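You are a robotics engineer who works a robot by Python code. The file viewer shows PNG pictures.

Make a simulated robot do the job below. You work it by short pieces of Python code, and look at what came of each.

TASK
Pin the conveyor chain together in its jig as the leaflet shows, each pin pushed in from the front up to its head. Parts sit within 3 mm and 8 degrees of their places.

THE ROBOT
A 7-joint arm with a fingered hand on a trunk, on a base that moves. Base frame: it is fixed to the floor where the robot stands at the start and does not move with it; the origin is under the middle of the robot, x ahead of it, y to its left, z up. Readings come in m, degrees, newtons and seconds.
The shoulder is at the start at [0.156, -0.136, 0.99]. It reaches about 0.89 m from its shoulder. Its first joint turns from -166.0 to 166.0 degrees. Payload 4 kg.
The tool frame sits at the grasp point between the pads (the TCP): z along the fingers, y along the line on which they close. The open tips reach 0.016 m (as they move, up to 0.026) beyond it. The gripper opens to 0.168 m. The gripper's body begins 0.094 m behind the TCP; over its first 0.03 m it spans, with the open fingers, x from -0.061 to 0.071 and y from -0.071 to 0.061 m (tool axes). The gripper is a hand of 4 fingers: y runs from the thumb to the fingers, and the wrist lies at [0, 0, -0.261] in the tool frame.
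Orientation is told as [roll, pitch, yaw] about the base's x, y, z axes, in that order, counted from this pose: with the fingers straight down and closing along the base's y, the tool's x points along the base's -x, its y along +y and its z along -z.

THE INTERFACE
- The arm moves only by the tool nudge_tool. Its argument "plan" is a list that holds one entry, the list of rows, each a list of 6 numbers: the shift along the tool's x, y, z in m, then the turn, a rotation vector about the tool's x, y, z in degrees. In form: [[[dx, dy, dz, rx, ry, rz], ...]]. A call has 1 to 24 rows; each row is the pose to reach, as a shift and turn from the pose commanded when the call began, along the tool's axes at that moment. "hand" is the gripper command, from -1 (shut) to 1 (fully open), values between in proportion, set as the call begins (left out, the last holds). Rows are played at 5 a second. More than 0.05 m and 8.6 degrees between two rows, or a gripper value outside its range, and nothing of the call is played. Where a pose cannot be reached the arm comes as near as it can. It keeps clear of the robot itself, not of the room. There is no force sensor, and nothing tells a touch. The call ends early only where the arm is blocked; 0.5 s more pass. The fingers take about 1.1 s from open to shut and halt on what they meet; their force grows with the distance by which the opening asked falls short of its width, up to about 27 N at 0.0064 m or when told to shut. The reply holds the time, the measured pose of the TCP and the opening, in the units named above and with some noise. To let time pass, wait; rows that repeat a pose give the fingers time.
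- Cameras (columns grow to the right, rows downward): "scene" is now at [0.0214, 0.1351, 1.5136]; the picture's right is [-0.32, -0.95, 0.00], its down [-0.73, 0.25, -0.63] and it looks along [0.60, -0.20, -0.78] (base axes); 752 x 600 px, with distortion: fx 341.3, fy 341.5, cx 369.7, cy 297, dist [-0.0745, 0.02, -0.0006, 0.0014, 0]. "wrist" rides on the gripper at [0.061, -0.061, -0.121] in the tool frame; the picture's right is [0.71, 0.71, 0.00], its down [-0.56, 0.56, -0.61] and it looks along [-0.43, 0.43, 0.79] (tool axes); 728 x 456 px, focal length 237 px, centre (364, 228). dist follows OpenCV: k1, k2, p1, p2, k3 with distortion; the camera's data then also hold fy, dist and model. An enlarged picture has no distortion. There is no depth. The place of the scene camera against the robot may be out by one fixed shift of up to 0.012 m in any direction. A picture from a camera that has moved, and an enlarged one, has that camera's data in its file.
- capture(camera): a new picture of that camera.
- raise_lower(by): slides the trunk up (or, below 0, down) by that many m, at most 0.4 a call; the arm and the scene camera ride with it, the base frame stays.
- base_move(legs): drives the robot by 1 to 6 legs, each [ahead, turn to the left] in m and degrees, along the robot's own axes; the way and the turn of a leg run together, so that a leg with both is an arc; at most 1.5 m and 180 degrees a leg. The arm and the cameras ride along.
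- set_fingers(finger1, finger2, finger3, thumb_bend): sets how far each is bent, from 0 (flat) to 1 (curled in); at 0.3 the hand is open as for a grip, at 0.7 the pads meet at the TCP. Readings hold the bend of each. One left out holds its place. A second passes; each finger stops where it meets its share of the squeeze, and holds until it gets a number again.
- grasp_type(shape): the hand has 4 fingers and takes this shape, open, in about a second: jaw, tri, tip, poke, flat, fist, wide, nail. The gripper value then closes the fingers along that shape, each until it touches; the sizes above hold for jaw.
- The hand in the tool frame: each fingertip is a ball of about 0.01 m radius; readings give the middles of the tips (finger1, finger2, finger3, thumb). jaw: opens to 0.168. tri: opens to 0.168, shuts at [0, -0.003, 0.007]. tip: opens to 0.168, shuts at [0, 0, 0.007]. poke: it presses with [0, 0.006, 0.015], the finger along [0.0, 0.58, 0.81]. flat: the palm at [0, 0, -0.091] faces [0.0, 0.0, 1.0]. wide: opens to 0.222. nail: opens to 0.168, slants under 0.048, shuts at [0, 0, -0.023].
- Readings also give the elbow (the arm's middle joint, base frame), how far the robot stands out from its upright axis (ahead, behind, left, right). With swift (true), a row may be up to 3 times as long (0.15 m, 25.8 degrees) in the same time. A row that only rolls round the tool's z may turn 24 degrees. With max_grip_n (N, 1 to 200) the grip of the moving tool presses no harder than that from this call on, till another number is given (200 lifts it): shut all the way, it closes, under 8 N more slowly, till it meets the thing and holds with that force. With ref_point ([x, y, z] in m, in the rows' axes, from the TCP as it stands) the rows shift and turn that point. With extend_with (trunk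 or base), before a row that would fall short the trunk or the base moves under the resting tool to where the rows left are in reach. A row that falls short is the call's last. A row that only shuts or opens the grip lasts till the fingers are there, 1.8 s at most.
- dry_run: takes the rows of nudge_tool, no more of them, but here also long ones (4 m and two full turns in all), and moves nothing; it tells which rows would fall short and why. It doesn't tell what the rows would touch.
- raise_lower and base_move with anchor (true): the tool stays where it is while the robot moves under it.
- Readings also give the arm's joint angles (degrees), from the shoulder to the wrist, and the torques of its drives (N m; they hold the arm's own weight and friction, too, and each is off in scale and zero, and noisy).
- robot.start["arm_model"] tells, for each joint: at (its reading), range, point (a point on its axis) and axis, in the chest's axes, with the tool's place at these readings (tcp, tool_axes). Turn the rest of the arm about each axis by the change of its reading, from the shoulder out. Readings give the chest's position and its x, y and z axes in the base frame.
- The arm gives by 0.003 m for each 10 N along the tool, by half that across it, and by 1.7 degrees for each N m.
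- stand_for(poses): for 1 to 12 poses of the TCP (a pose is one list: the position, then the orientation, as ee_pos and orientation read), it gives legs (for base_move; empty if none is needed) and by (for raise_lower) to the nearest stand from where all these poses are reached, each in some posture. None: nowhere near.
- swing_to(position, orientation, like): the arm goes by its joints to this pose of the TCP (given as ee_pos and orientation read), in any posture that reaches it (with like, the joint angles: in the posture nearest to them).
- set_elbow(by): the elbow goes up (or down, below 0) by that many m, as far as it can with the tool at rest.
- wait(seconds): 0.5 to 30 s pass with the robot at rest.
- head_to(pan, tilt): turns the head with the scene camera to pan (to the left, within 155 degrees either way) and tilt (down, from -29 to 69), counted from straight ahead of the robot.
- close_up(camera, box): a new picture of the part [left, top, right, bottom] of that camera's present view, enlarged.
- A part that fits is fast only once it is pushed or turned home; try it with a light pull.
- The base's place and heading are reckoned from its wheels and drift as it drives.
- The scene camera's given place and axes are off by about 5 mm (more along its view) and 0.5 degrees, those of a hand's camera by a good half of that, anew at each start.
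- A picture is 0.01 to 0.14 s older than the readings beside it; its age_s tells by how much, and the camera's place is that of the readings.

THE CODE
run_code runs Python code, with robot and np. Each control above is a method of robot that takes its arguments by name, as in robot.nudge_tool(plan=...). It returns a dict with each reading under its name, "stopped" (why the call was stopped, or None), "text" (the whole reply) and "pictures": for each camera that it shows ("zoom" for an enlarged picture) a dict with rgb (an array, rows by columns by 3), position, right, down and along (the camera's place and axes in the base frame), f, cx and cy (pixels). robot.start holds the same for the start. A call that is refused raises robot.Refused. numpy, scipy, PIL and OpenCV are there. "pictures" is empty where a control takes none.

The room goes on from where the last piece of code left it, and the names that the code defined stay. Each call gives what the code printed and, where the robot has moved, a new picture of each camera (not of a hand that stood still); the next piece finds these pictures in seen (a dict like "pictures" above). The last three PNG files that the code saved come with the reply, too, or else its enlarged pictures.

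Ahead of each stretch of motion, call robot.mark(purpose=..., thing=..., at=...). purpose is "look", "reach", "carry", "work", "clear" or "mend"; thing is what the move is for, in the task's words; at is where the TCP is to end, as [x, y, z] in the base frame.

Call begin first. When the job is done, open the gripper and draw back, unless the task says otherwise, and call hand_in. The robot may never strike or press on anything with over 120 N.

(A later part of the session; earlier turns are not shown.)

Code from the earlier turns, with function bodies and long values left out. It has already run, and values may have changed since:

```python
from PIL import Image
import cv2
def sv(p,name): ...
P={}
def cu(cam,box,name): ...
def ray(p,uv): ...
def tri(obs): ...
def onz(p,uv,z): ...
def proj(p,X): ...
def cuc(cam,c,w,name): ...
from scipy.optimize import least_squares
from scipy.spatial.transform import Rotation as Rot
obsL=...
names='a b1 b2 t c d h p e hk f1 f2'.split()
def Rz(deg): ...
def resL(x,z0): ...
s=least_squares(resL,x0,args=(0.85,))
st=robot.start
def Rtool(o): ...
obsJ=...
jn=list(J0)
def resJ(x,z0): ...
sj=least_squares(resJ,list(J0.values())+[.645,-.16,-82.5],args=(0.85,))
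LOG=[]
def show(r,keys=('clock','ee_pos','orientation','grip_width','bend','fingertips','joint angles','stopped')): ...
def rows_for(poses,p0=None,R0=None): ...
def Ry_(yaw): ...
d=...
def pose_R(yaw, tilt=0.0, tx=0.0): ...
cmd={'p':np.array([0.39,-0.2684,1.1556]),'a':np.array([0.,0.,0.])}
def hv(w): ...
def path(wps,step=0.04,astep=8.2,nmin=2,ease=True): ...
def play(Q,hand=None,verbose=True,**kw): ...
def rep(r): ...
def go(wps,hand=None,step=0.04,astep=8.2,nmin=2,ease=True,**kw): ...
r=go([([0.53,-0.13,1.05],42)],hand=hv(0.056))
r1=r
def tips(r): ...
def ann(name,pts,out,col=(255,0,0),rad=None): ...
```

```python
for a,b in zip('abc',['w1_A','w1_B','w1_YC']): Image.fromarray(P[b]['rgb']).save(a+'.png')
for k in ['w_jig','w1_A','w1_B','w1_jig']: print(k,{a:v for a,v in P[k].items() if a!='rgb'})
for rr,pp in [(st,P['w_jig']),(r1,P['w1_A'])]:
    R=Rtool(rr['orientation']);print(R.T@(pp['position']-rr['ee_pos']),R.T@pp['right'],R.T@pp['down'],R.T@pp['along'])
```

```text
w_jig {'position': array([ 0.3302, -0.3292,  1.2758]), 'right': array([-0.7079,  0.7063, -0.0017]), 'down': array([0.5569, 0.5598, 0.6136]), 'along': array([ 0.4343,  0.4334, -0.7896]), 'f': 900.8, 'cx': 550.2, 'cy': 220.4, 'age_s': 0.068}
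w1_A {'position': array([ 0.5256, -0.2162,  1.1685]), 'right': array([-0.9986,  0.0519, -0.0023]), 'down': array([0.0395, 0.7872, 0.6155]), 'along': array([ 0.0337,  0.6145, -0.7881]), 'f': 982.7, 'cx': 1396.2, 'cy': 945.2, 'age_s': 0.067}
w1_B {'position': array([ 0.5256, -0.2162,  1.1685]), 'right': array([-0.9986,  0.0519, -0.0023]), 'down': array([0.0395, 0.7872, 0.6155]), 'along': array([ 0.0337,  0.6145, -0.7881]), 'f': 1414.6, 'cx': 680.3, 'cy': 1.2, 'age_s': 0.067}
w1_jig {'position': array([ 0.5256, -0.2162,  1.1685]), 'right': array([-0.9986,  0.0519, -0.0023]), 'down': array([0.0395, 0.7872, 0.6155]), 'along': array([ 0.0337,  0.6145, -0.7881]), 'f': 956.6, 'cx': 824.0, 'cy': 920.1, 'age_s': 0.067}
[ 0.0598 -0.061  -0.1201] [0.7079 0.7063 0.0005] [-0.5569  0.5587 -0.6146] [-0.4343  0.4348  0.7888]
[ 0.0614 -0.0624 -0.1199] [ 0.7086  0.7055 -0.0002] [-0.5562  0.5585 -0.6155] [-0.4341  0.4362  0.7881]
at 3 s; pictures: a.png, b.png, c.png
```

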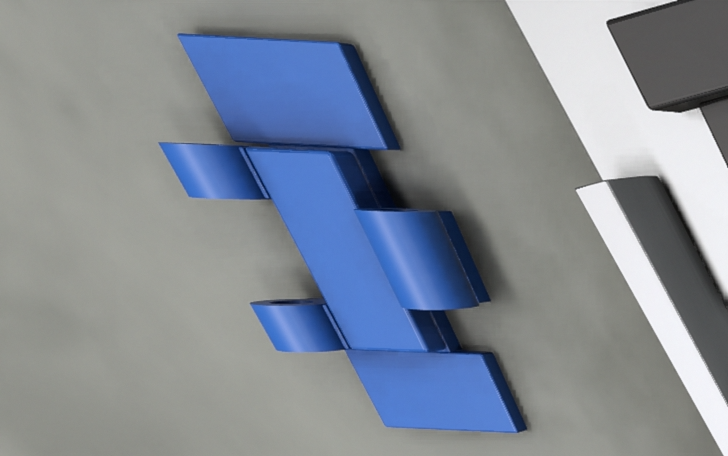

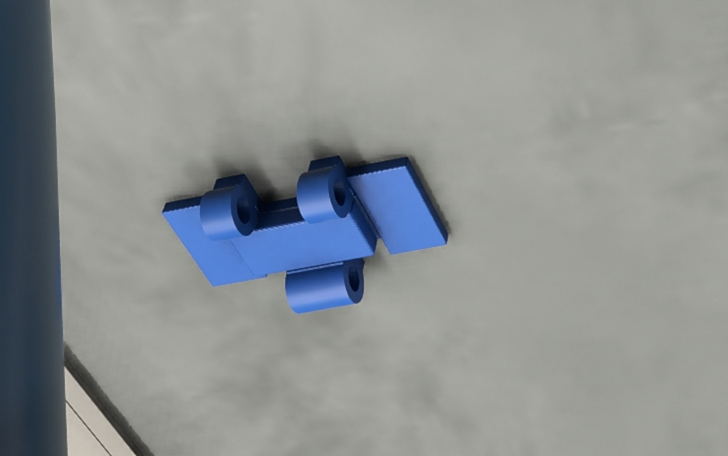

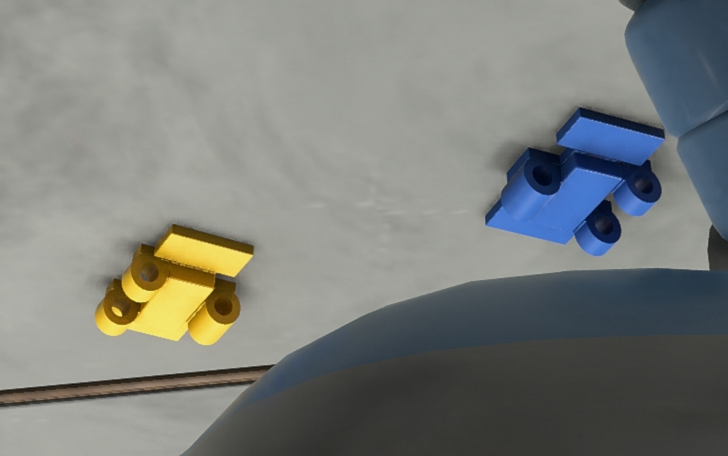

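```python
OBS=[] # (picture, object, uv, expr)
VIEW={'w_jig':'w0','w1_A':'w1','w1_B':'w1','w1_YC':'w1','w1_jig':'w1'}
def add(pic,obj,lst):
    for uv,s in lst: OBS.append((pic,obj,np.array(uv,float),compile(s,'','eval'),s))
for k in 'BYC': add('s_'+k,k,obsL[k])
for k in obsJ: add(k,'J',obsJ[k])
add('w_jig','J',[((488,383),'-su,sb,1'),((157,218),'su,sb,1'),((224,111),'su,sf,1'),((571,305),'-su,sf,1'),((492,397),'-Lp,vb,0'),((133,221),'Lp,vb,0'),((217,83),'Lp,vf,0'),((596,298),'-Lp,vf,0'),((226,66),'Lp,vf,-T'),((594,279),'-Lp,vf,-T'),((432,382),'-ru,r3,rh'),((207,274),'ru,r3,rh')])
add('w_jig','A',[((93,296),'-a,b2,t'),((129,267),'a,b2,t'),((199,366),'-a,-b2,t'),((234,338),'a,-b2,t')])
add('s_A','A',[((177,309),'-a,-b2,t'),((219,417),'a,-b2,t'),((310,403),'a,-b1,t'),((222,433),'a,-b2,0'),((551,252),'-a,b2,t'),((602,359),'a,b2,t'),((512,373),'a,b1,t'),((600,376),'a,b2,0'),((281,290),'-c,-d,h'),((306,351),'c,-d,h'),((473,263),'-c,d,h'),((499,322),'c,d,h')])
add('w1_A','A',[((178,34),'-a,b2,t'),((339,43),'a,b2,t'),((386,149),'a,b1,t'),((233,140),'-a,b1,t'),((400,149),'a,b1,0'),((386,426),'-a,-b2,t'),((517,432),'a,-b2,t'),((527,429),'a,-b2,0'),((481,353),'a,-b1,t'),((246,149),'-c,d,h'),((331,152),'c,d,h'),((427,351),'c,-d,h'),((351,348),'-c,-d,h')])
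add('w1_B','B',[((405,164),'-a,b2,t'),((447,244),'a,b2,t'),((390,254),'a,b1,t'),((407,156),'-a,b2,0'),((162,211),'-a,-b2,t'),((212,286),'a,-b2,t'),((246,212),'-p/2,-f1,hk'),((340,194),'-p/2,f2,hk'),((354,283),'p/2,e,hk')])
add('w1_YC','Y',[((171,233),'-a,b2,t'),((253,254),'a,b2,t'),((233,277),'a,b1,t'),((155,256),'-a,b1,t'),((149,272),'-p/2,f2,hk'),((118,311),'-p/2,-f1,hk'),((223,306),'p/2,e,hk')])
add('w1_YC','C',[((579,116),'a,-b2,t'),((664,138),'-a,-b2,t'),((641,165),'-a,-b1,t'),((557,143),'a,-b1,t'),((486,224),'a,b2,t'),((565,244),'-a,b2,t'),((543,177),'p/2,-e,hk'),((645,186),'-p/2,-f2,hk'),((604,226),'-p/2,f1,hk')])
add('w1_jig','J',[((56,21),'s2,sw,sh'),((97,105),'s1,sw,sh'),((337,47),'s1,-sw,sh'),((26,183),'ru,r3,rh'),((56,176),'ru,r2,rh'),((425,86),'qu,q1,qh'),((463,77),'qu,q2,qh'),((184,184),'pr,g2,ph'),((215,177),'pr,g1,ph'),((311,152),'pr,-g1,ph'),((341,145),'pr,-g2,ph')])
# parameters (mm, deg)
PAR={k:float(v) for k,v in zip(names,s.x[:12])} if hasattr(s,'x') else {}
PAR.update({k:float(v) for k,v in zip(jn,sj.x)})
PAR['z0']=850.
for k,v in dict(J=(640.8,-160.3,-82.4),A=(790,-220,172),B=(654.5,106.7,101),Y=(650,355,148.6),C=(482,285,-27)).items():
    for n,x in zip(('x','y','th'),v): PAR[k+'_'+n]=float(x)
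PRI={}
def add6(k,sp,sr):
    for i in range(6): PAR.setdefault(f'{k}_{i}',0.);PRI[f'{k}_{i}']=sp if i<3 else sr
add6('S',9,0.5);add6('W',3,0.35)
def camfix(p,kind,g=None,view=None):
    g=g or PAR
    q=dict(p);C=np.stack([p['right'],p['down'],p['along']],1).astype(float)
    U,_,Vt=np.linalg.svd(C);C=U@Vt
    e=np.array([g[f'{kind}_{i}'] for i in range(6)])
    pos=np.array(p['position'])+C@e[:3]/1000;C=C@Rot.from_rotvec(e[3:],degrees=True).as_matrix()
    if view and f'{view}_0' in g:
        e=np.array([g[f'{view}_{i}'] for i in range(6)]);pos=pos+e[:3]/1000;C=Rot.from_rotvec(e[3:],degrees=True).as_matrix()@C
    q.update(position=pos,right=C[:,0],down=C[:,1],along=C[:,2]);return q
def cam(name,g=None): return camfix(P[name],'S' if name[0]=='s' else 'W',g,VIEW.get(name))
def objT(o,g):
    z=g['z0']+(g['T'] if o=='J' else 0)
    return Rz(g[o+'_th']),np.array([g[o+'_x'],g[o+'_y'],z])/1000
def bundle(sig=1.3,fixed=(),sv_=(0.4,0.04)):
    for v in set(VIEW.values()): add6(v,*sv_)
    keys=[k for k in PAR if k not in fixed]
    def res(x):
        g=dict(PAR);g.update(zip(keys,x));cams={n:cam(n,g) for n in {o[0] for o in OBS}};T={o:objT(o,g) for o in {o[1] for o in OBS}}
        out=[]
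        for pic,o,uv,c,_ in OBS:
            R,t=T[o];X=R@np.array(eval(c,{},g),float)/1000+t
            out.append((proj(cams[pic],X)[0]-uv)/sig)
        return np.r_[np.concatenate(out),[g[k]/v for k,v in PRI.items()]]
    so=least_squares(res,[PAR[k] for k in keys],loss='soft_l1',f_scale=2.0)
    PAR.update({k:float(v) for k,v in zip(keys,so.x)})
    sd=dict(zip(keys,np.sqrt(np.diag(np.linalg.pinv(so.jac.T@so.jac)))))
    rr=so.fun[:2*len(OBS)].reshape(-1,2)*sig
    print('rms',rr.std().round(2),'worst',[(OBS[i][0],OBS[i][4],rr[i].round(1)) for i in np.argsort(-np.linalg.norm(rr,axis=1))[:5]])
    return sd
def pp(pre,sd): print(pre,' '.join(f'{k}={PAR[k]:.2f}({sd.get(k,0):.2f})' for k in PAR if k.startswith(pre)))
sd=bundle()
for pre in ['z0','S_','W_','w0_','w1_','J_','A_','B_','C_','Y_']: pp(pre,sd)
print({k:round(PAR[k],1) for k in names+jn})
```

```text
rms 1.17 worst [('s_C', '-c,-d,h', array([-0.5,  7.1])), ('w1_jig', 's1,-sw,sh', array([ 1.1, -5.7])), ('w1_YC', '-p/2,-f1,hk', array([ 2.6, -3.4])), ('s_C', '-c,d,h', array([-2.7,  3.3])), ('s_jL', '-ru,r3,0', array([0. , 3.7]))]
z0 z0=855.17(4.00)
S_ S_0=0.58(2.28) S_1=-9.17(2.41) S_2=0.42(4.16) S_3=-0.33(0.07) S_4=-0.32(0.18) S_5=-0.12(0.21)
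W_ W_0=3.91(2.13) W_1=0.25(2.35) W_2=0.86(2.51) W_3=-0.06(0.07) W_4=0.25(0.18) W_5=0.23(0.22)
w0_ w0_0=0.04(0.40) w0_1=0.05(0.40) w0_2=0.17(0.40) w0_3=0.02(0.04) w0_4=-0.01(0.04) w0_5=-0.01(0.04)
w1_ w1_0=-0.05(0.40) w1_1=-0.05(0.40) w1_2=-0.18(0.40) w1_3=-0.02(0.04) w1_4=0.00(0.04) w1_5=0.01(0.04)
J_ J_x=642.55(2.80) J_y=-155.31(2.04) J_th=-82.33(0.28)
A_ A_x=785.49(3.84) A_y=-213.60(2.72) A_th=174.43(0.30)
B_ B_x=656.14(2.86) B_y=110.11(2.50) B_th=101.28(0.30)
C_ C_x=484.39(2.27) C_y=287.23(3.12) C_th=-26.77(0.30)
Y_ Y_x=651.26(3.30) Y_y=357.87(3.90) Y_th=148.74(0.30)
{'a': 18.0, 'b1': 21.7, 'b2': 40.6, 't': 4.0, 'c': 9.7, 'd': 20.4, 'h': 11.1, 'p': 37.8, 'e': 10.0, 'hk': 11.5, 'f1': 10.7, 'f2': 20.8, 'Lp': 123.3, 'vb': 54.5, 'vf': -55.2, 'T': 19.5, 'su': 113.0, 'sb': 43.4, 'sf': -43.6, 'ru': 75.1, 'r1': 41.0, 'r2': 45.0, 'r3': 53.0, 'rh': 13.6, 's1': 84.7, 's2': 99.0, 'sw': 29.1, 'sh': 11.1, 'pl': 68.8, 'pw': 8.7, 'ph': 7.4, 'pr': 68.9, 'g1': 12.3, 'g2': 20.1, 'qu': 75.3, 'q1': -42.4, 'q2': -51.4, 'qh': 3.7}
at 3 s; pictures: none, as the robot has not moved
```

```python
r=go([([0.635,0.06,0.975],92),([0.656,0.110,0.915],101.3)],hand=hv(0.066))
r2=r
def zoomat(camn,X,w,name):
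    p=robot.capture(camera=camn)['pictures'][camn]
    uv=proj(camfix(p,'S' if camn=='scene' else 'W'),X)[0]
    H,Wd=p['rgb'].shape[:2];h=w*H/Wd
    l=int(np.clip(uv[0]-w/2,0,Wd-w));t=int(np.clip(uv[1]-h/2,0,H-h))
    return cu(camn,[l,t,l+w,t+round(h)],name)
def OP(o,loc=(0,0,0)):
    R,t=objT(o,PAR);return np.array(loc,float)@R.T/1000+t
zoomat('wrist',OP('B'),170,'w2_B');VIEW['w2_B']='w2'
zoomat('scene',OP('B',(0,0,25)),90,'s2_B')
```

```text
t 5.5 pos [0.6577, 0.1103, 0.9134] ori [0.2, 0.1, 101.4] err mm [ 1.7  0.3 -1.6] err deg [-0.14  0.18  0.1 ] w 0.0664
  tips [0.0007, 0.0423, 0.0054] [0.0002, -0.0418, 0.0065] q [19.4, -40.0, 39.3, 73.3, 0.1, 67.7, -170.9] chest z 1.0685
at 6 s; pictures: scene, wrist, w2_B.png, s2_B.png
```

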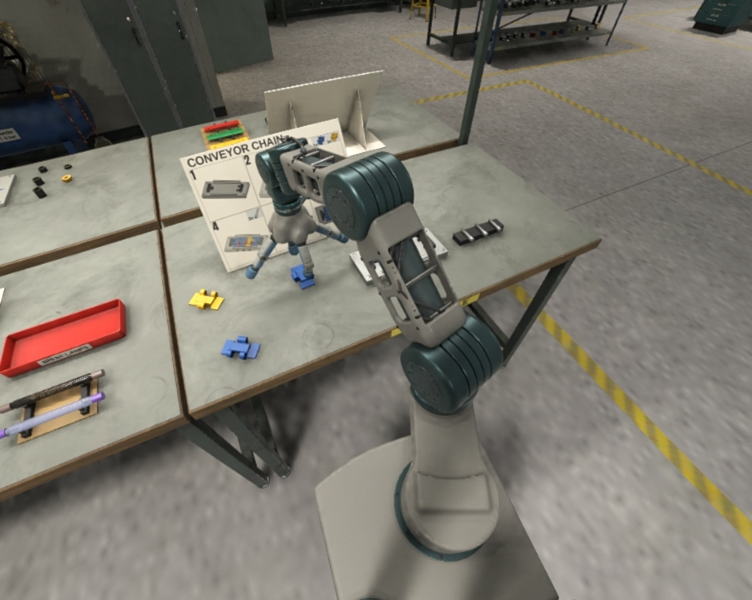

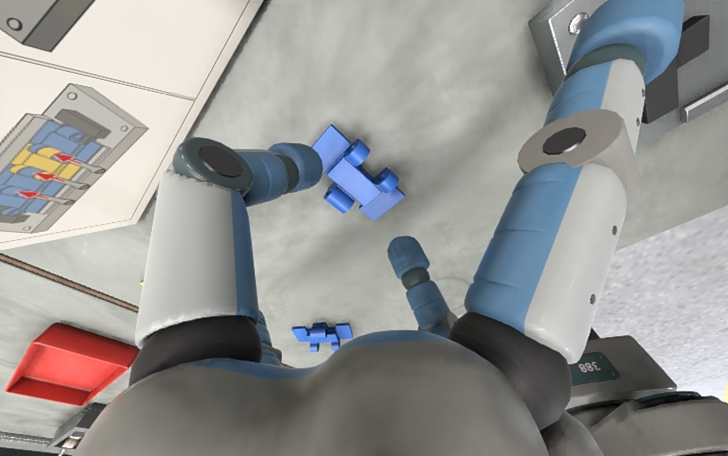

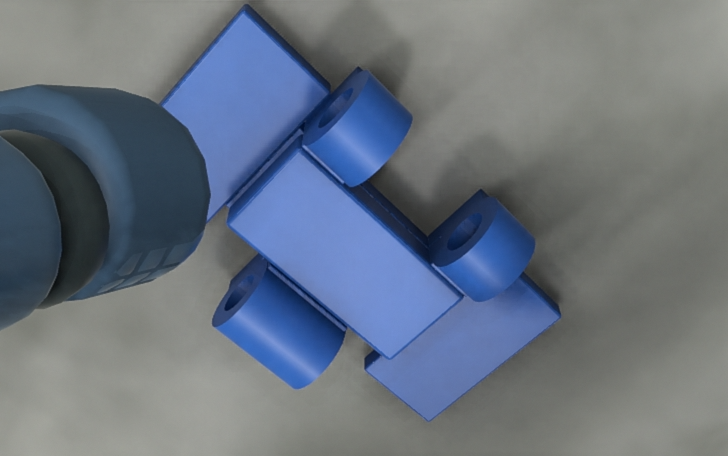

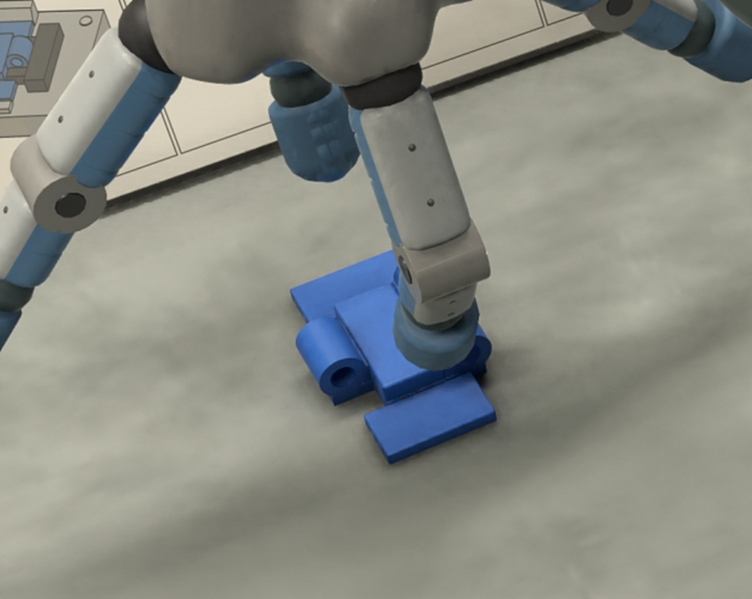

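```python
add('w2_B','B',[((247,10),'-a,-b2,t'),((331,92),'-a,-b1,t'),((560,317),'-a,b2,t'),((429,421),'a,b2,t'),((365,369),'a,b1,t'),((301,146),'-c,-d,h'),((462,298),'-c,d,h'),((389,359),'c,d,h'),((228,222),'c,-d,h'),((335,110),'-p/2,-f2,hk'),((463,233),'-p/2,f1,hk'),((238,296),'p/2,-e,hk')])
cu('wrist',[520,0,728,130],'w2_J');VIEW['w2_J']='w2'
cu('wrist',[262,297,384,373],'w2_C');VIEW['w2_C']='w2'
cuc('scene',(478,232),56,'s2_pins')
```

```text
at 6 s; pictures: w2_J.png, w2_C.png, s2_pins.png
```

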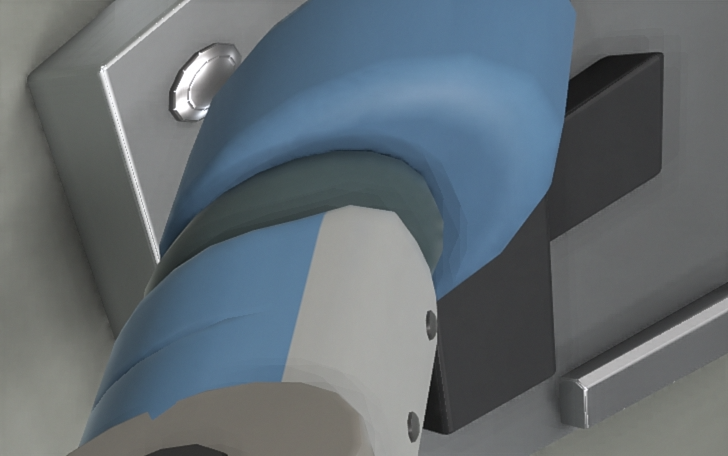

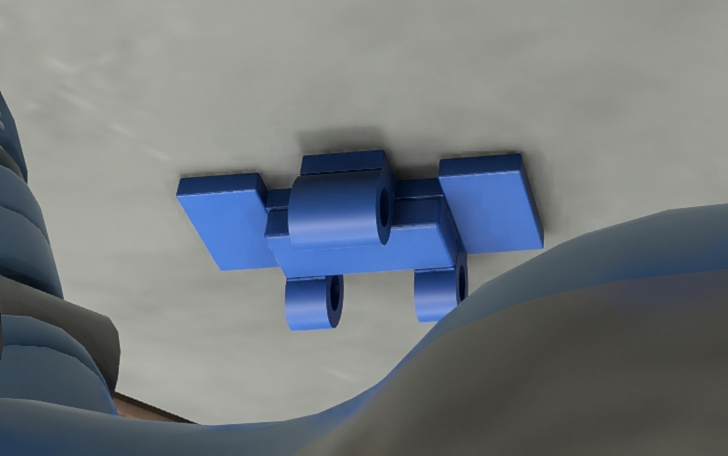

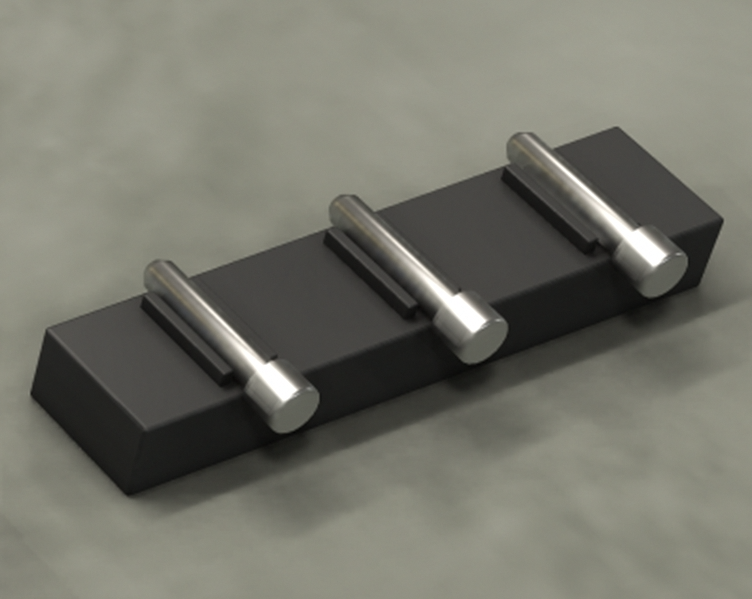

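```python
add('w2_J','J',[((103,69),'-Lp,vb,0'),((27,77),'-Lp,vb,-T'),((586,388),'-qu,q2,qh'),((586,427),'-qu,q2,0'),((662,171),'-pl,-pw,ph'),((663,53),'-pl,pw,ph'),((555,373),'-s1,-sw,sh'),((448,434),'-s2,-sw,sh')])
add('w2_C','C',[((177,196),'a,b2,t'),((257,190),'a,b1,t'),((220,271),'-a,b2,t'),((521,171),'a,-b2,t'),((440,176),'a,-b1,t'),((543,248),'-a,-b2,t'),((521,153),'a,-b2,0')])
sd=bundle()
for pre in ['z0','S_','W_','w0_','w1_','w2_','J_','A_','B_','C_','Y_']: pp(pre,sd)
print({k:round(PAR[k],1) for k in names+jn})
def ann(name,pts,out,col=(255,0,0),rad=None):
    p=cam(name);im=p['rgb'].copy()
    for X in np.atleast_2d(pts):
        uv=proj(p,X)[0]; z=(X-p['position'])@p['along']
        if z<=0 or np.abs(uv).max()>1e4: continue
        cv2.circle(im,(int(round(uv[0])),int(round(uv[1]))),2,col,-1)
        if rad: cv2.circle(im,(int(round(uv[0])),int(round(uv[1]))),int(rad*p['f']/z),col,1)
    Image.fromarray(im).save(out)
cu('wrist',[230,110,470,300],'w2_hand');VIEW['w2_hand']='w2'
ann('s2_B',tips(r2),'a.png',rad=0.01);ann('w2_hand',tips(r2),'b.png',rad=0.01);ann('s1_hand',tips(r1),'c.png',rad=0.01)
R=Rtool(r2['orientation']);print(R.T@(P['w2_B']['position']-r2['ee_pos']))
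```

```text
rms 2.58 worst [('w2_J', '-qu,q2,qh', array([-0.1, 39.9])), ('w2_J', '-qu,q2,0', array([-21. ,  -4.2])), ('s_C', '-c,-d,h', array([-0.4,  7.1])), ('w1_jig', 's1,-sw,sh', array([ 0.7, -6.3])), ('w1_YC', '-p/2,-f1,hk', array([ 2.8, -3.6]))]
z0 z0=854.45(3.20)
S_ S_0=1.74(1.80) S_1=-7.80(2.13) S_2=-1.90(3.00) S_3=-0.30(0.06) S_4=-0.53(0.16) S_5=-0.30(0.19)
W_ W_0=4.67(1.42) W_1=1.37(2.17) W_2=2.09(2.52) W_3=-0.07(0.04) W_4=0.26(0.16) W_5=0.02(0.20)
w0_ w0_0=-0.22(0.40) w0_1=0.10(0.37) w0_2=0.17(0.39) w0_3=0.02(0.04) w0_4=0.01(0.04) w0_5=0.00(0.04)
w1_ w1_0=0.41(0.39) w1_1=0.06(0.33) w1_2=0.01(0.32) w1_3=-0.01(0.03) w1_4=-0.00(0.04) w1_5=0.06(0.04)
w2_ w2_0=-0.16(0.40) w2_1=-0.15(0.40) w2_2=-0.19(0.38) w2_3=0.01(0.04) w2_4=-0.01(0.04) w2_5=-0.06(0.04)
J_ J_x=642.97(1.32) J_y=-152.89(1.44) J_th=-82.08(0.25)
A_ A_x=786.92(1.78) A_y=-210.72(2.06) A_th=174.66(0.27)
B_ B_x=655.77(1.08) B_y=113.31(1.32) B_th=101.48(0.26)
C_ C_x=482.66(1.17) C_y=290.07(1.07) C_th=-26.53(0.27)
Y_ Y_x=649.82(1.70) Y_y=361.81(1.65) Y_th=149.01(0.27)
{'a': 18.1, 'b1': 21.7, 'b2': 40.7, 't': 4.1, 'c': 9.7, 'd': 20.4, 'h': 11.2, 'p': 37.8, 'e': 10.1, 'hk': 11.7, 'f1': 10.6, 'f2': 20.9, 'Lp': 123.6, 'vb': 54.9, 'vf': -55.3, 'T': 19.9, 'su': 113.2, 'sb': 43.6, 'sf': -43.7, 'ru': 75.3, 'r1': 41.2, 'r2': 45.2, 'r3': 53.2, 'rh': 13.5, 's1': 84.9, 's2': 99.1, 'sw': 29.2, 'sh': 11.1, 'pl': 69.1, 'pw': 8.6, 'ph': 7.3, 'pr': 69.0, 'g1': 12.3, 'g2': 20.1, 'qu': 75.3, 'q1': -42.4, 'q2': -51.5, 'qh': 3.5}
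[ 0.0604 -0.0609 -0.12  ]
at 6 s; pictures: a.png, b.png, c.png
```

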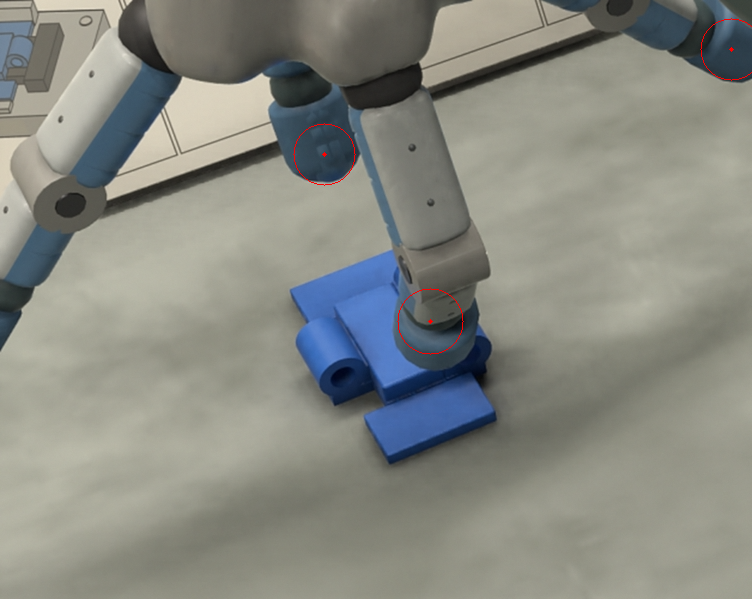

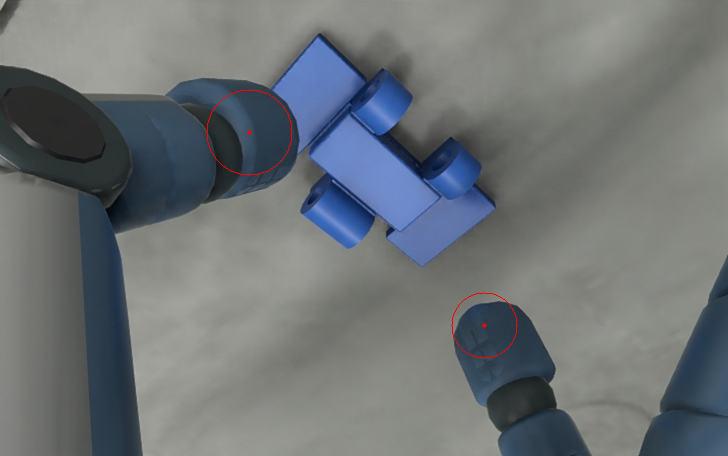

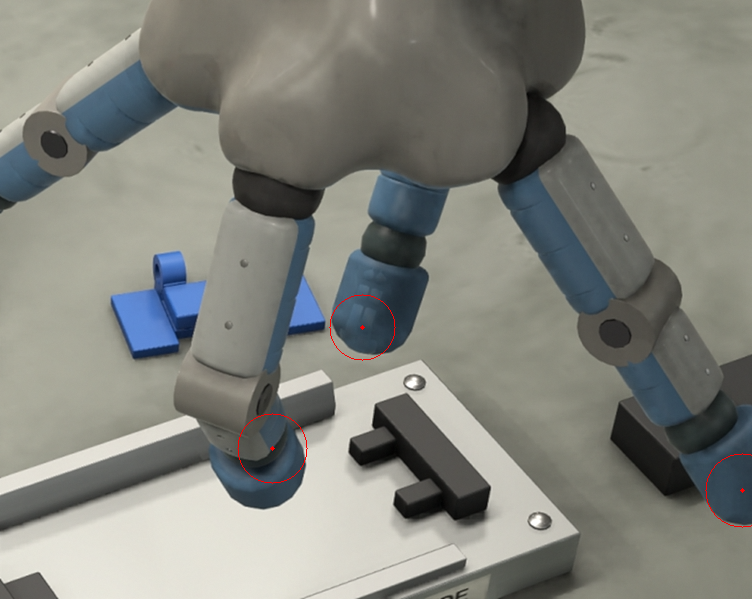

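```python
OBS[:]=[o for o in OBS if not (o[0]=='w2_J' and 'qu' in o[4])]
sd=bundle()
for pre in ['z0','W_','J_','B_']: pp(pre,sd)
CAMOFF=np.array([0.0605,-0.0613,-0.1203])
def tcpc(p):
    C=np.stack([p['right'],p['down'],p['along']],1)
    Ct=np.array([[0.7082,0.7060,0.0002],[-0.5565,0.5586,-0.6150],[-0.4342,0.4355,0.7885]]).T
    U,_,Vt=np.linalg.svd(C@Ct.T);R=U@Vt
    return np.array(p['position'])-R@CAMOFF,R
print(tcpc(P['w2_B'])[0],cmd['p'])
B=OP('B')
r=go([([B[0]-0.0012,B[1]-0.0002,0.885],101.4)],hand=hv(0.050),step=0.012)
r3=r
zoomat('wrist',OP('B'),200,'w3_B');VIEW['w3_B']='w3'
zoomat('scene',OP('B',(0,0,10)),62,'s3_B')
print(tcpc(P['w3_B'])[0])
```

```text
rms 1.16 worst [('s_C', '-c,-d,h', array([-0.4,  7.2])), ('w1_jig', 's1,-sw,sh', array([ 0.8, -5.9])), ('w1_YC', '-p/2,-f1,hk', array([ 2.7, -3.6])), ('s_B', '-c,d,h', array([-4.1,  0.5])), ('s_C', '-c,d,h', array([-2.5,  3.3]))]
z0 z0=854.41(3.19)
W_ W_0=4.54(1.41) W_1=1.32(2.16) W_2=2.04(2.51) W_3=-0.07(0.04) W_4=0.28(0.16) W_5=0.05(0.20)
J_ J_x=642.93(1.31) J_y=-152.94(1.44) J_th=-82.11(0.25)
B_ B_x=655.80(1.07) B_y=113.28(1.31) B_th=101.47(0.26)
[0.6574 0.1105 0.9131] [0.656 0.11  0.915]
t 6.8 pos [0.6556, 0.1136, 0.884] ori [0.1, 0.0, 101.4] err mm [ 1.   0.5 -1. ] err deg [-0.02  0.1   0.  ] w 0.0475
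  tips [0.0, 0.0322, 0.0063] [0.0, -0.0327, 0.0074] q [19.9, -41.1, 41.4, 75.6, 0.0, 63.1, -170.2] chest z 1.0684
[0.6549 0.1123 0.8836]
at 7 s; pictures: scene, wrist, w3_B.png, s3_B.png
```

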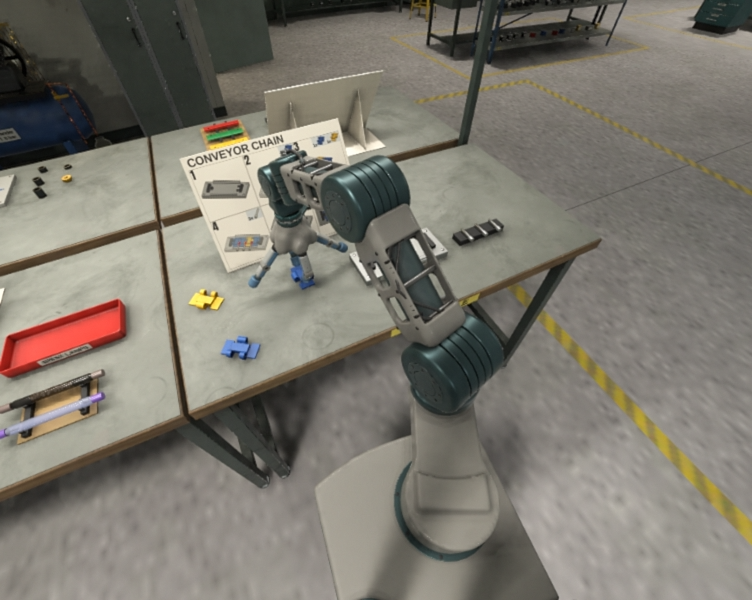

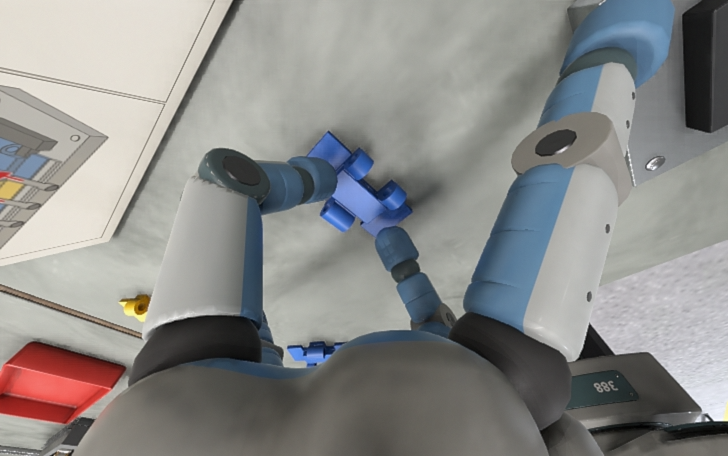

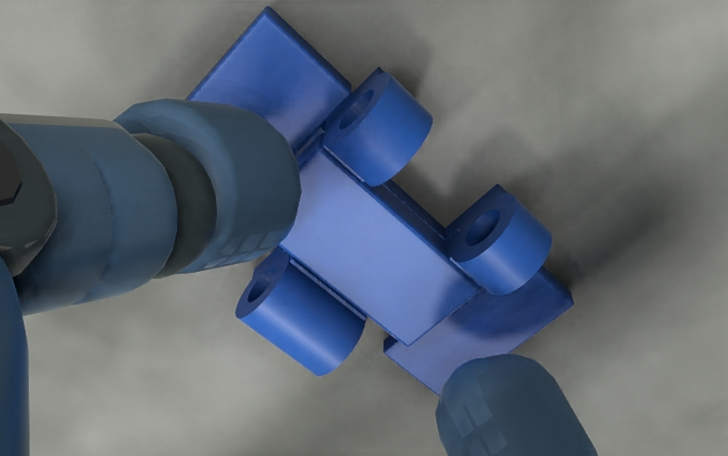

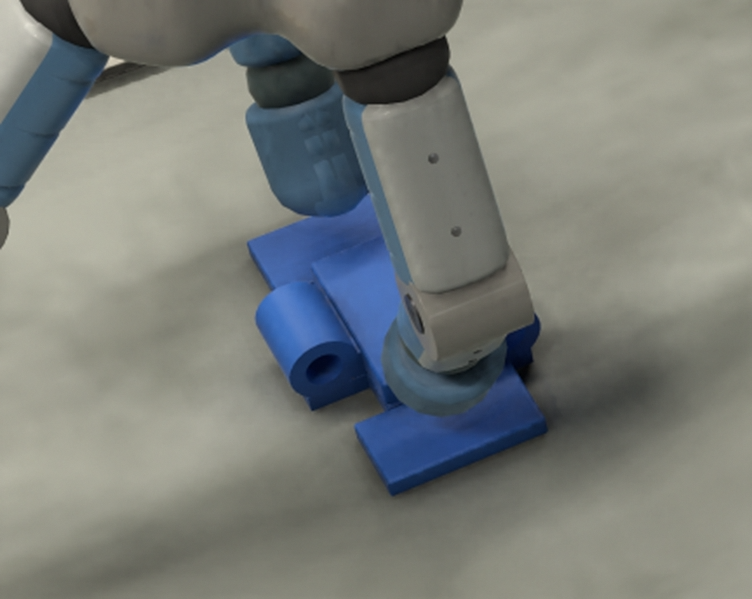

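```python
add('w3_B','B',[((268,12),'-a,-b2,t'),((349,94),'-a,-b1,t'),((573,303),'-a,b2,t'),((385,352),'a,b1,t'),((321,145),'-c,-d,h'),((479,291),'-c,d,h'),((409,346),'c,d,h'),((357,110),'-p/2,-f2,hk'),((483,227),'-p/2,f1,hk'),((259,285),'p/2,-e,hk')])
sd=bundle()
for pre in ['z0','W_','w3_','B_']: pp(pre,sd)
print(r3['joint torques'])
r=go([([cmd['p'][0]+0.0003,cmd['p'][1]+0.0003,0.8755],101.4)],step=0.005)
print(r['joint torques'],r['bend'],tcpc(r['pictures']['wrist'])[0])
r4=r
zoomat('wrist',OP('B'),200,'w4_B');VIEW['w4_B']='w4'
zoomat('scene',OP('B',(0,0,10)),62,'s4_B')
```

```text
rms 1.17 worst [('s_C', '-c,-d,h', array([-0.3,  7.1])), ('w1_jig', 's1,-sw,sh', array([ 0.9, -5.9])), ('w1_YC', '-p/2,-f1,hk', array([ 2.7, -3.6])), ('s_B', '-c,d,h', array([-4.3,  0.7])), ('s_C', '-c,d,h', array([-2.6,  3.2]))]
z0 z0=853.52(3.07)
W_ W_0=3.89(1.37) W_1=0.57(2.09) W_2=1.48(2.43) W_3=-0.07(0.04) W_4=0.26(0.16) W_5=0.07(0.19)
w3_ w3_0=0.11(0.31) w3_1=0.44(0.37) w3_2=0.38(0.39) w3_3=0.01(0.04) w3_4=0.00(0.04) w3_5=-0.00(0.04)
B_ B_x=656.74(0.96) B_y=112.96(1.28) B_th=101.41(0.25)
[0.39, 0.19, -16.74, -5.66, -0.06, -0.17, -0.03]
t 8.0 pos [0.6562, 0.114, 0.8743] ori [0.2, 0.0, 101.4] err mm [ 1.3  0.6 -1.2] err deg [-0.04  0.2   0.  ] w 0.0495
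  tips [0.0001, 0.0352, 0.0067] [0.0002, -0.0338, 0.0072] q [19.9, -41.1, 42.4, 76.0, 0.0, 61.8, -170.2] chest z 1.0684
Traceback (most recent call last):
  File "code19", line 7, in <module>
    print(r['joint torques'],r['bend'],tcpc(r['pictures']['wrist'])[0])
                                            ~~~~~~~~~~~~~^^^^^^^^^
KeyError: 'wrist'
at 8 s; pictures: scene, wrist
```

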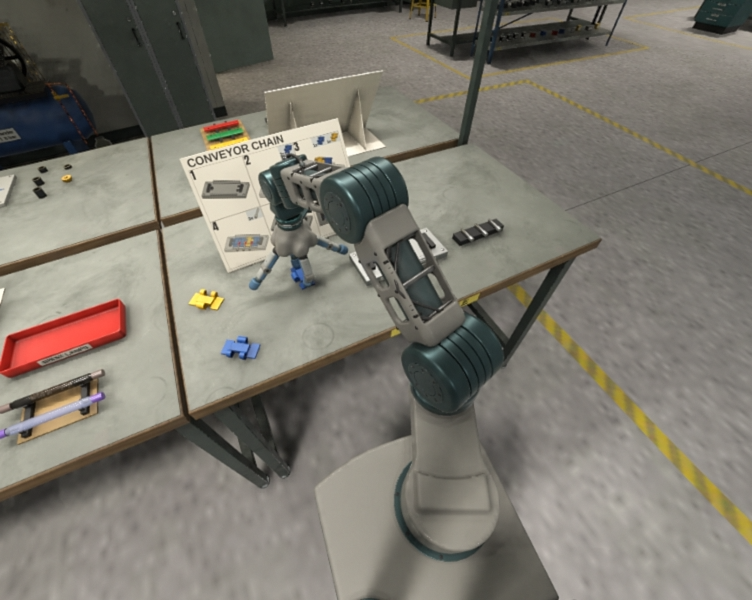

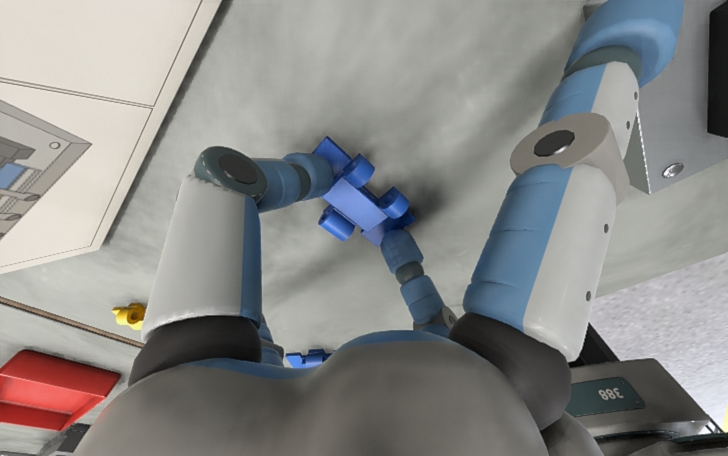

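```python
r4=r
print(r['joint torques'],r['bend'])
zoomat('wrist',OP('B'),200,'w4_B');VIEW['w4_B']='w4'
zoomat('scene',OP('B',(0,0,10)),62,'s4_B')
print(tcpc(P['w4_B'])[0])
ann('w4_B',tips(r4),'a.png',rad=0.01)
```

```text
[0.35, -0.05, -16.96, -5.54, 0.05, -0.15, -0.02] [0.04, 0.58, 0.04, 0.58]
[0.6551 0.1136 0.8748]
at 8 s; pictures: w4_B.png, s4_B.png, a.png
```

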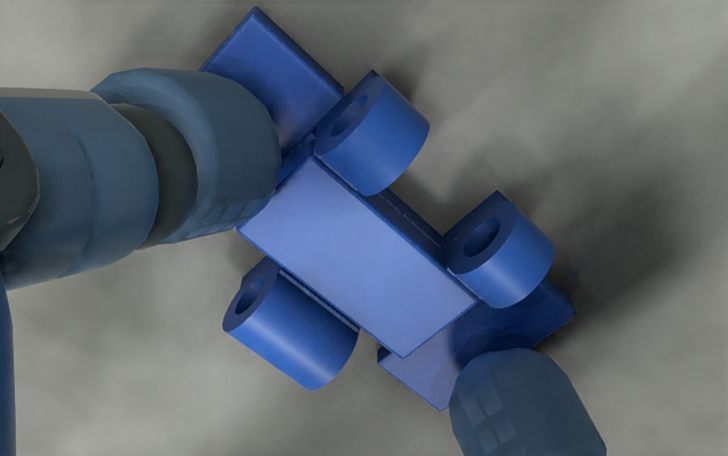

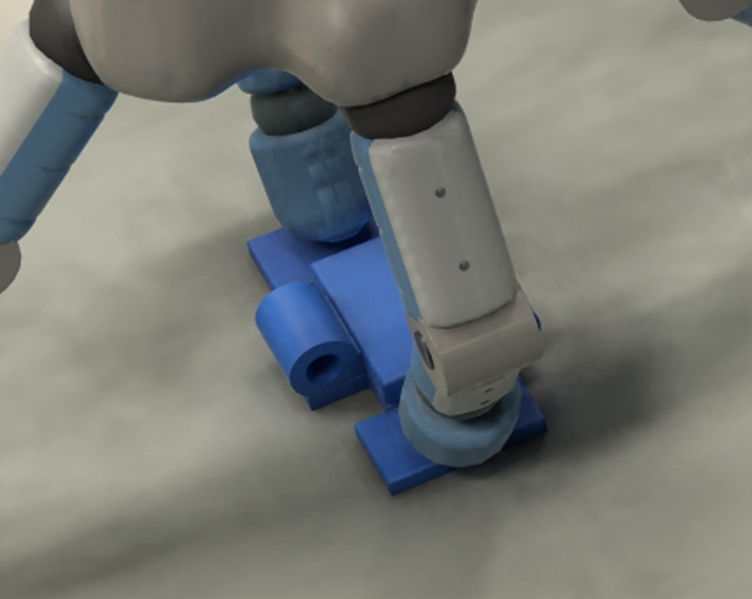

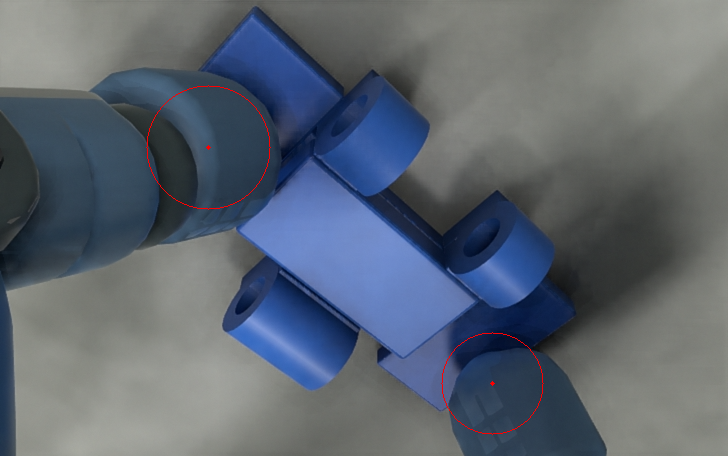

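```python
r=go([([cmd['p'][0]+0.0005,cmd['p'][1],0.873],101.4)],step=0.005)
r5=r
print(r['joint torques'],r['bend'])
zoomat('wrist',OP('B'),200,'w5_B');VIEW['w5_B']='w5'
zoomat('scene',OP('B',(0,0,10)),62,'s5_B')
print(tcpc(P['w5_B'])[0])
```

```text
t 8.6 pos [0.6555, 0.1141, 0.8728] ori [0.2, 0.0, 101.4] err mm [ 0.1  0.7 -0.2] err deg [-0.04  0.2   0.  ] w 0.0495
  tips [0.0001, 0.0352, 0.0067] [0.0002, -0.0338, 0.0072] q [19.9, -41.2, 42.5, 76.1, 0.0, 61.6, -170.2] chest z 1.0684
[0.11, 0.16, -16.8, -5.64, 0.02, -0.17, -0.03] [0.04, 0.58, 0.04, 0.58]
[0.6558 0.1127 0.8722]
at 9 s; pictures: scene, wrist, w5_B.png, s5_B.png
```

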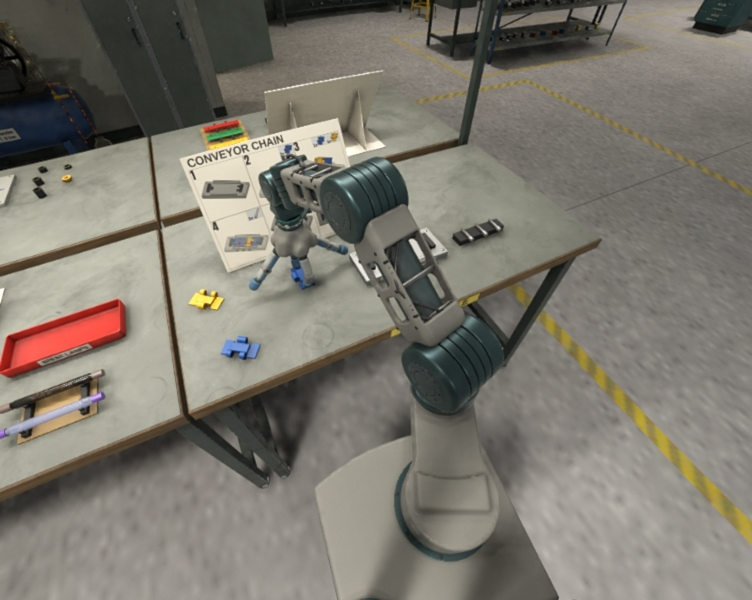

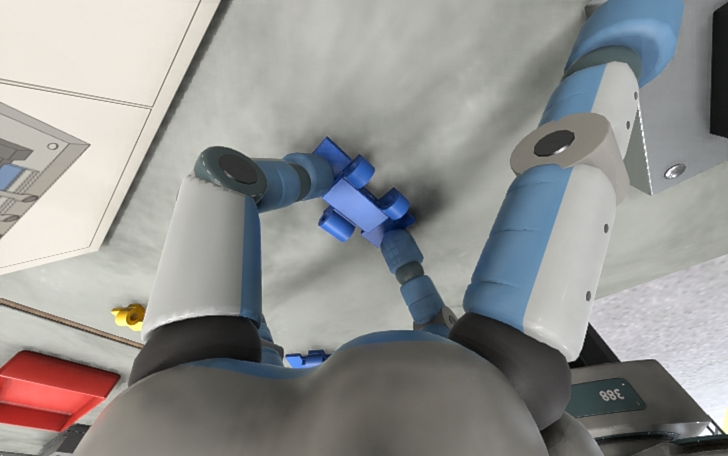

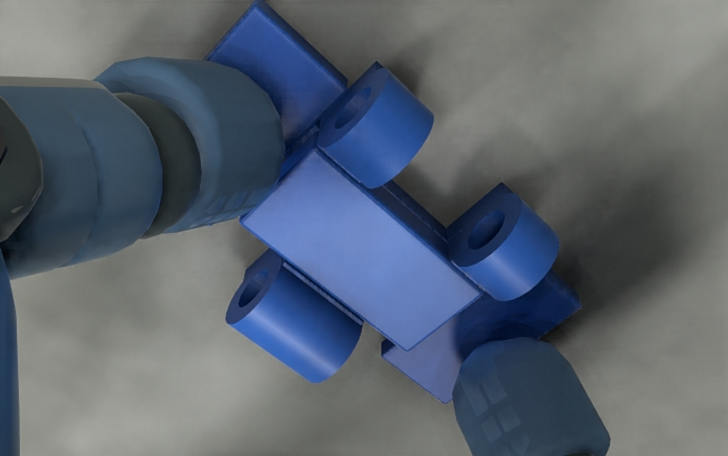

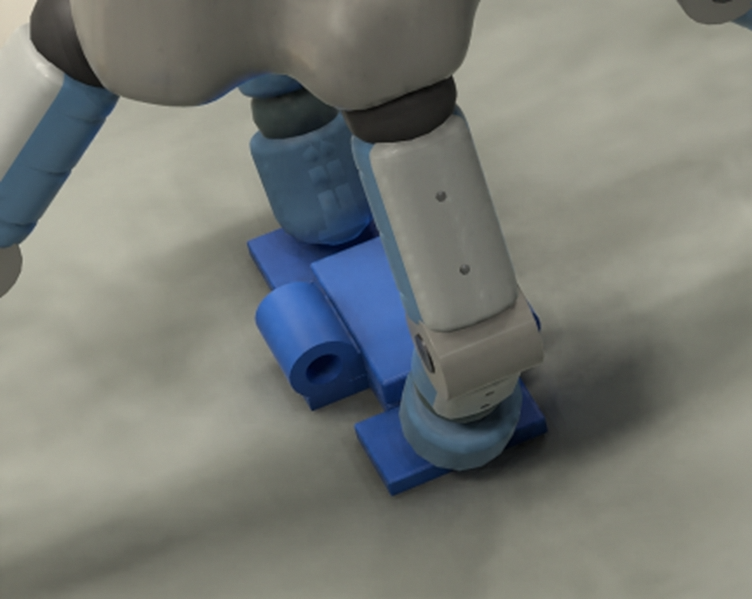

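```python
r=go([([cmd['p'][0],cmd['p'][1],0.8708],101.4)],step=0.005)
r6=r
print(r['joint torques'],r['bend'])
zoomat('wrist',OP('B'),200,'w6_B');VIEW['w6_B']='w6'
zoomat('scene',OP('B',(0,0,10)),62,'s6_B')
print(tcpc(P['w6_B'])[0])
```

```text
t 9.3 pos [0.6563, 0.1143, 0.8736] ori [0.0, 0.0, 101.4] err mm [0.9 0.9 2.8] err deg [0. 0. 0.] w 0.0505
  tips [-0.0001, 0.035, 0.0059] [0.0001, -0.0339, 0.0057] q [20.0, -41.2, 42.6, 76.1, 0.1, 61.3, -170.2] chest z 1.0685
[-0.52, 0.63, -14.44, -4.97, 0.03, -0.16, -0.05] [0.04, 0.58, 0.04, 0.58]
[0.6561 0.1131 0.8722]
at 9 s; pictures: scene, wrist, w6_B.png, s6_B.png
```

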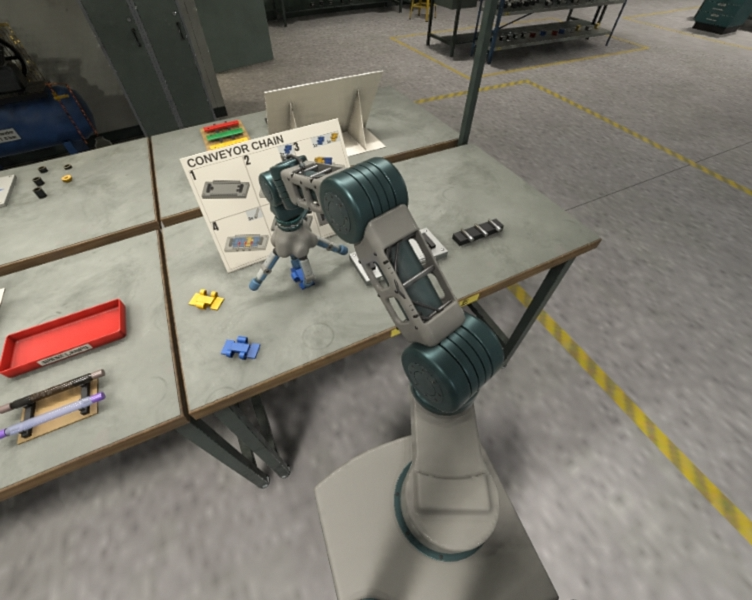

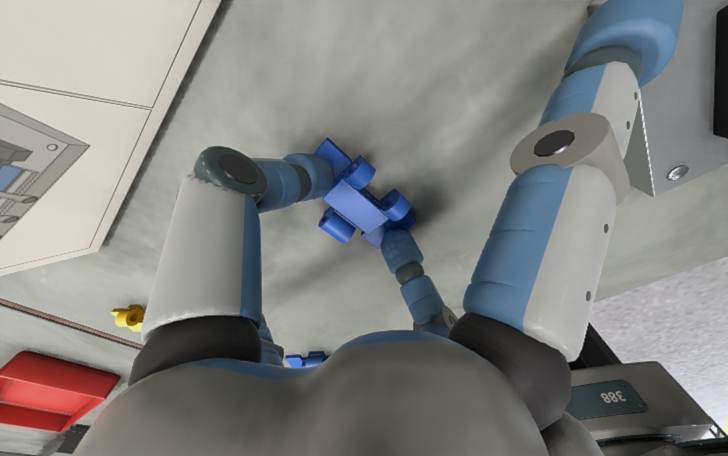

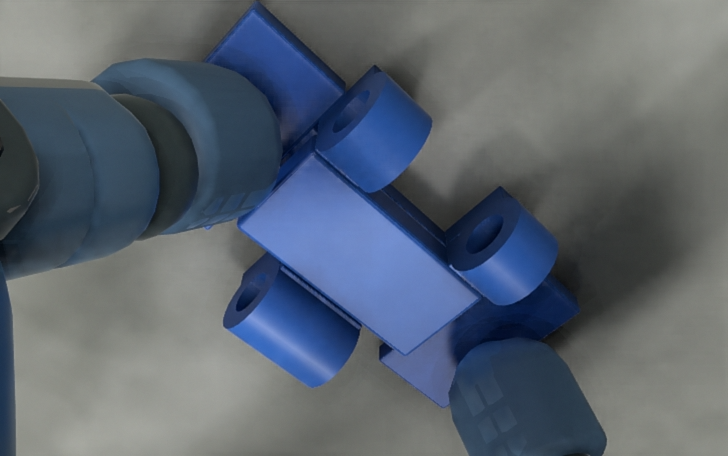

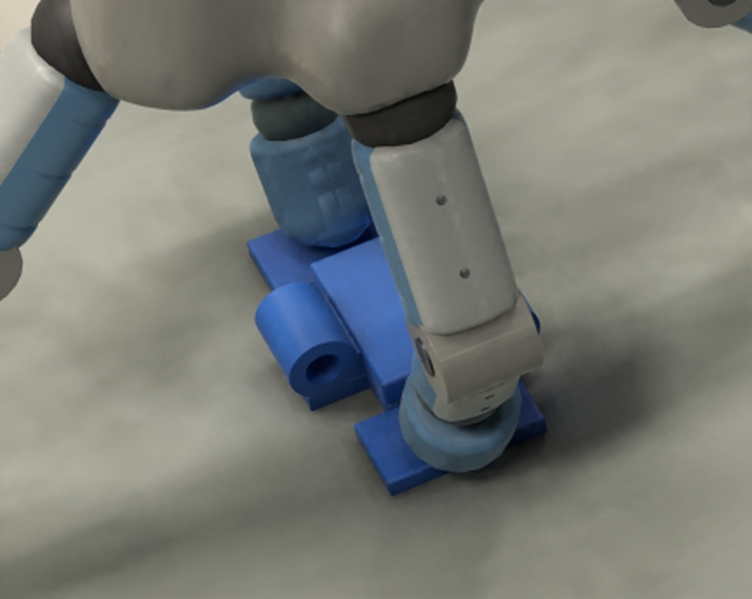

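```python
ZG=0.8725
r=go([([cmd['p'][0],cmd['p'][1],ZG],101.4)],nmin=1,ease=False)
def grip(hand,n=None,rows=1):
    a={} if n is None else dict(max_grip_n=n)
    r=robot.nudge_tool(plan=[[[0,0,0,0,0,0]]*rows],hand=hand,**a);LOG.append(r);rep(r);print('  torques',r['joint torques'],'bend',r['bend']);return r
r=grip(-1,10)
r7=r
zoomat('wrist',OP('B'),200,'w7_B')
zoomat('scene',OP('B',(0,0,10)),62,'s7_B')
```

```text
t 9.8 pos [0.6552, 0.1139, 0.8727] ori [0.1, 0.1, 101.4] err mm [-0.2  0.5  0.2] err deg [-0.12  0.08 -0.  ] w 0.051
  tips [0.0009, 0.034, 0.0054] [0.0001, -0.0339, 0.0057] q [20.0, -41.2, 42.5, 76.2, 0.1, 61.4, -170.1] chest z 1.0684
t 11.3 pos [0.6555, 0.1139, 0.8729] ori [0.1, 0.0, 101.4] err mm [0.1 0.5 0.4] err deg [-0.02  0.1   0.  ] w 0.0374
  tips [0.0, 0.0269, 0.0062] [0.0, -0.0272, 0.0063] q [19.9, -41.1, 42.5, 76.1, 0.0, 61.5, -170.2] chest z 1.0684
  torques [0.14, 0.22, -16.22, -5.53, 0.03, -0.02, -0.05] bend [0.11, 0.62, 0.11, 0.61]
at 11 s; pictures: scene, wrist, w7_B.png, s7_B.png
```

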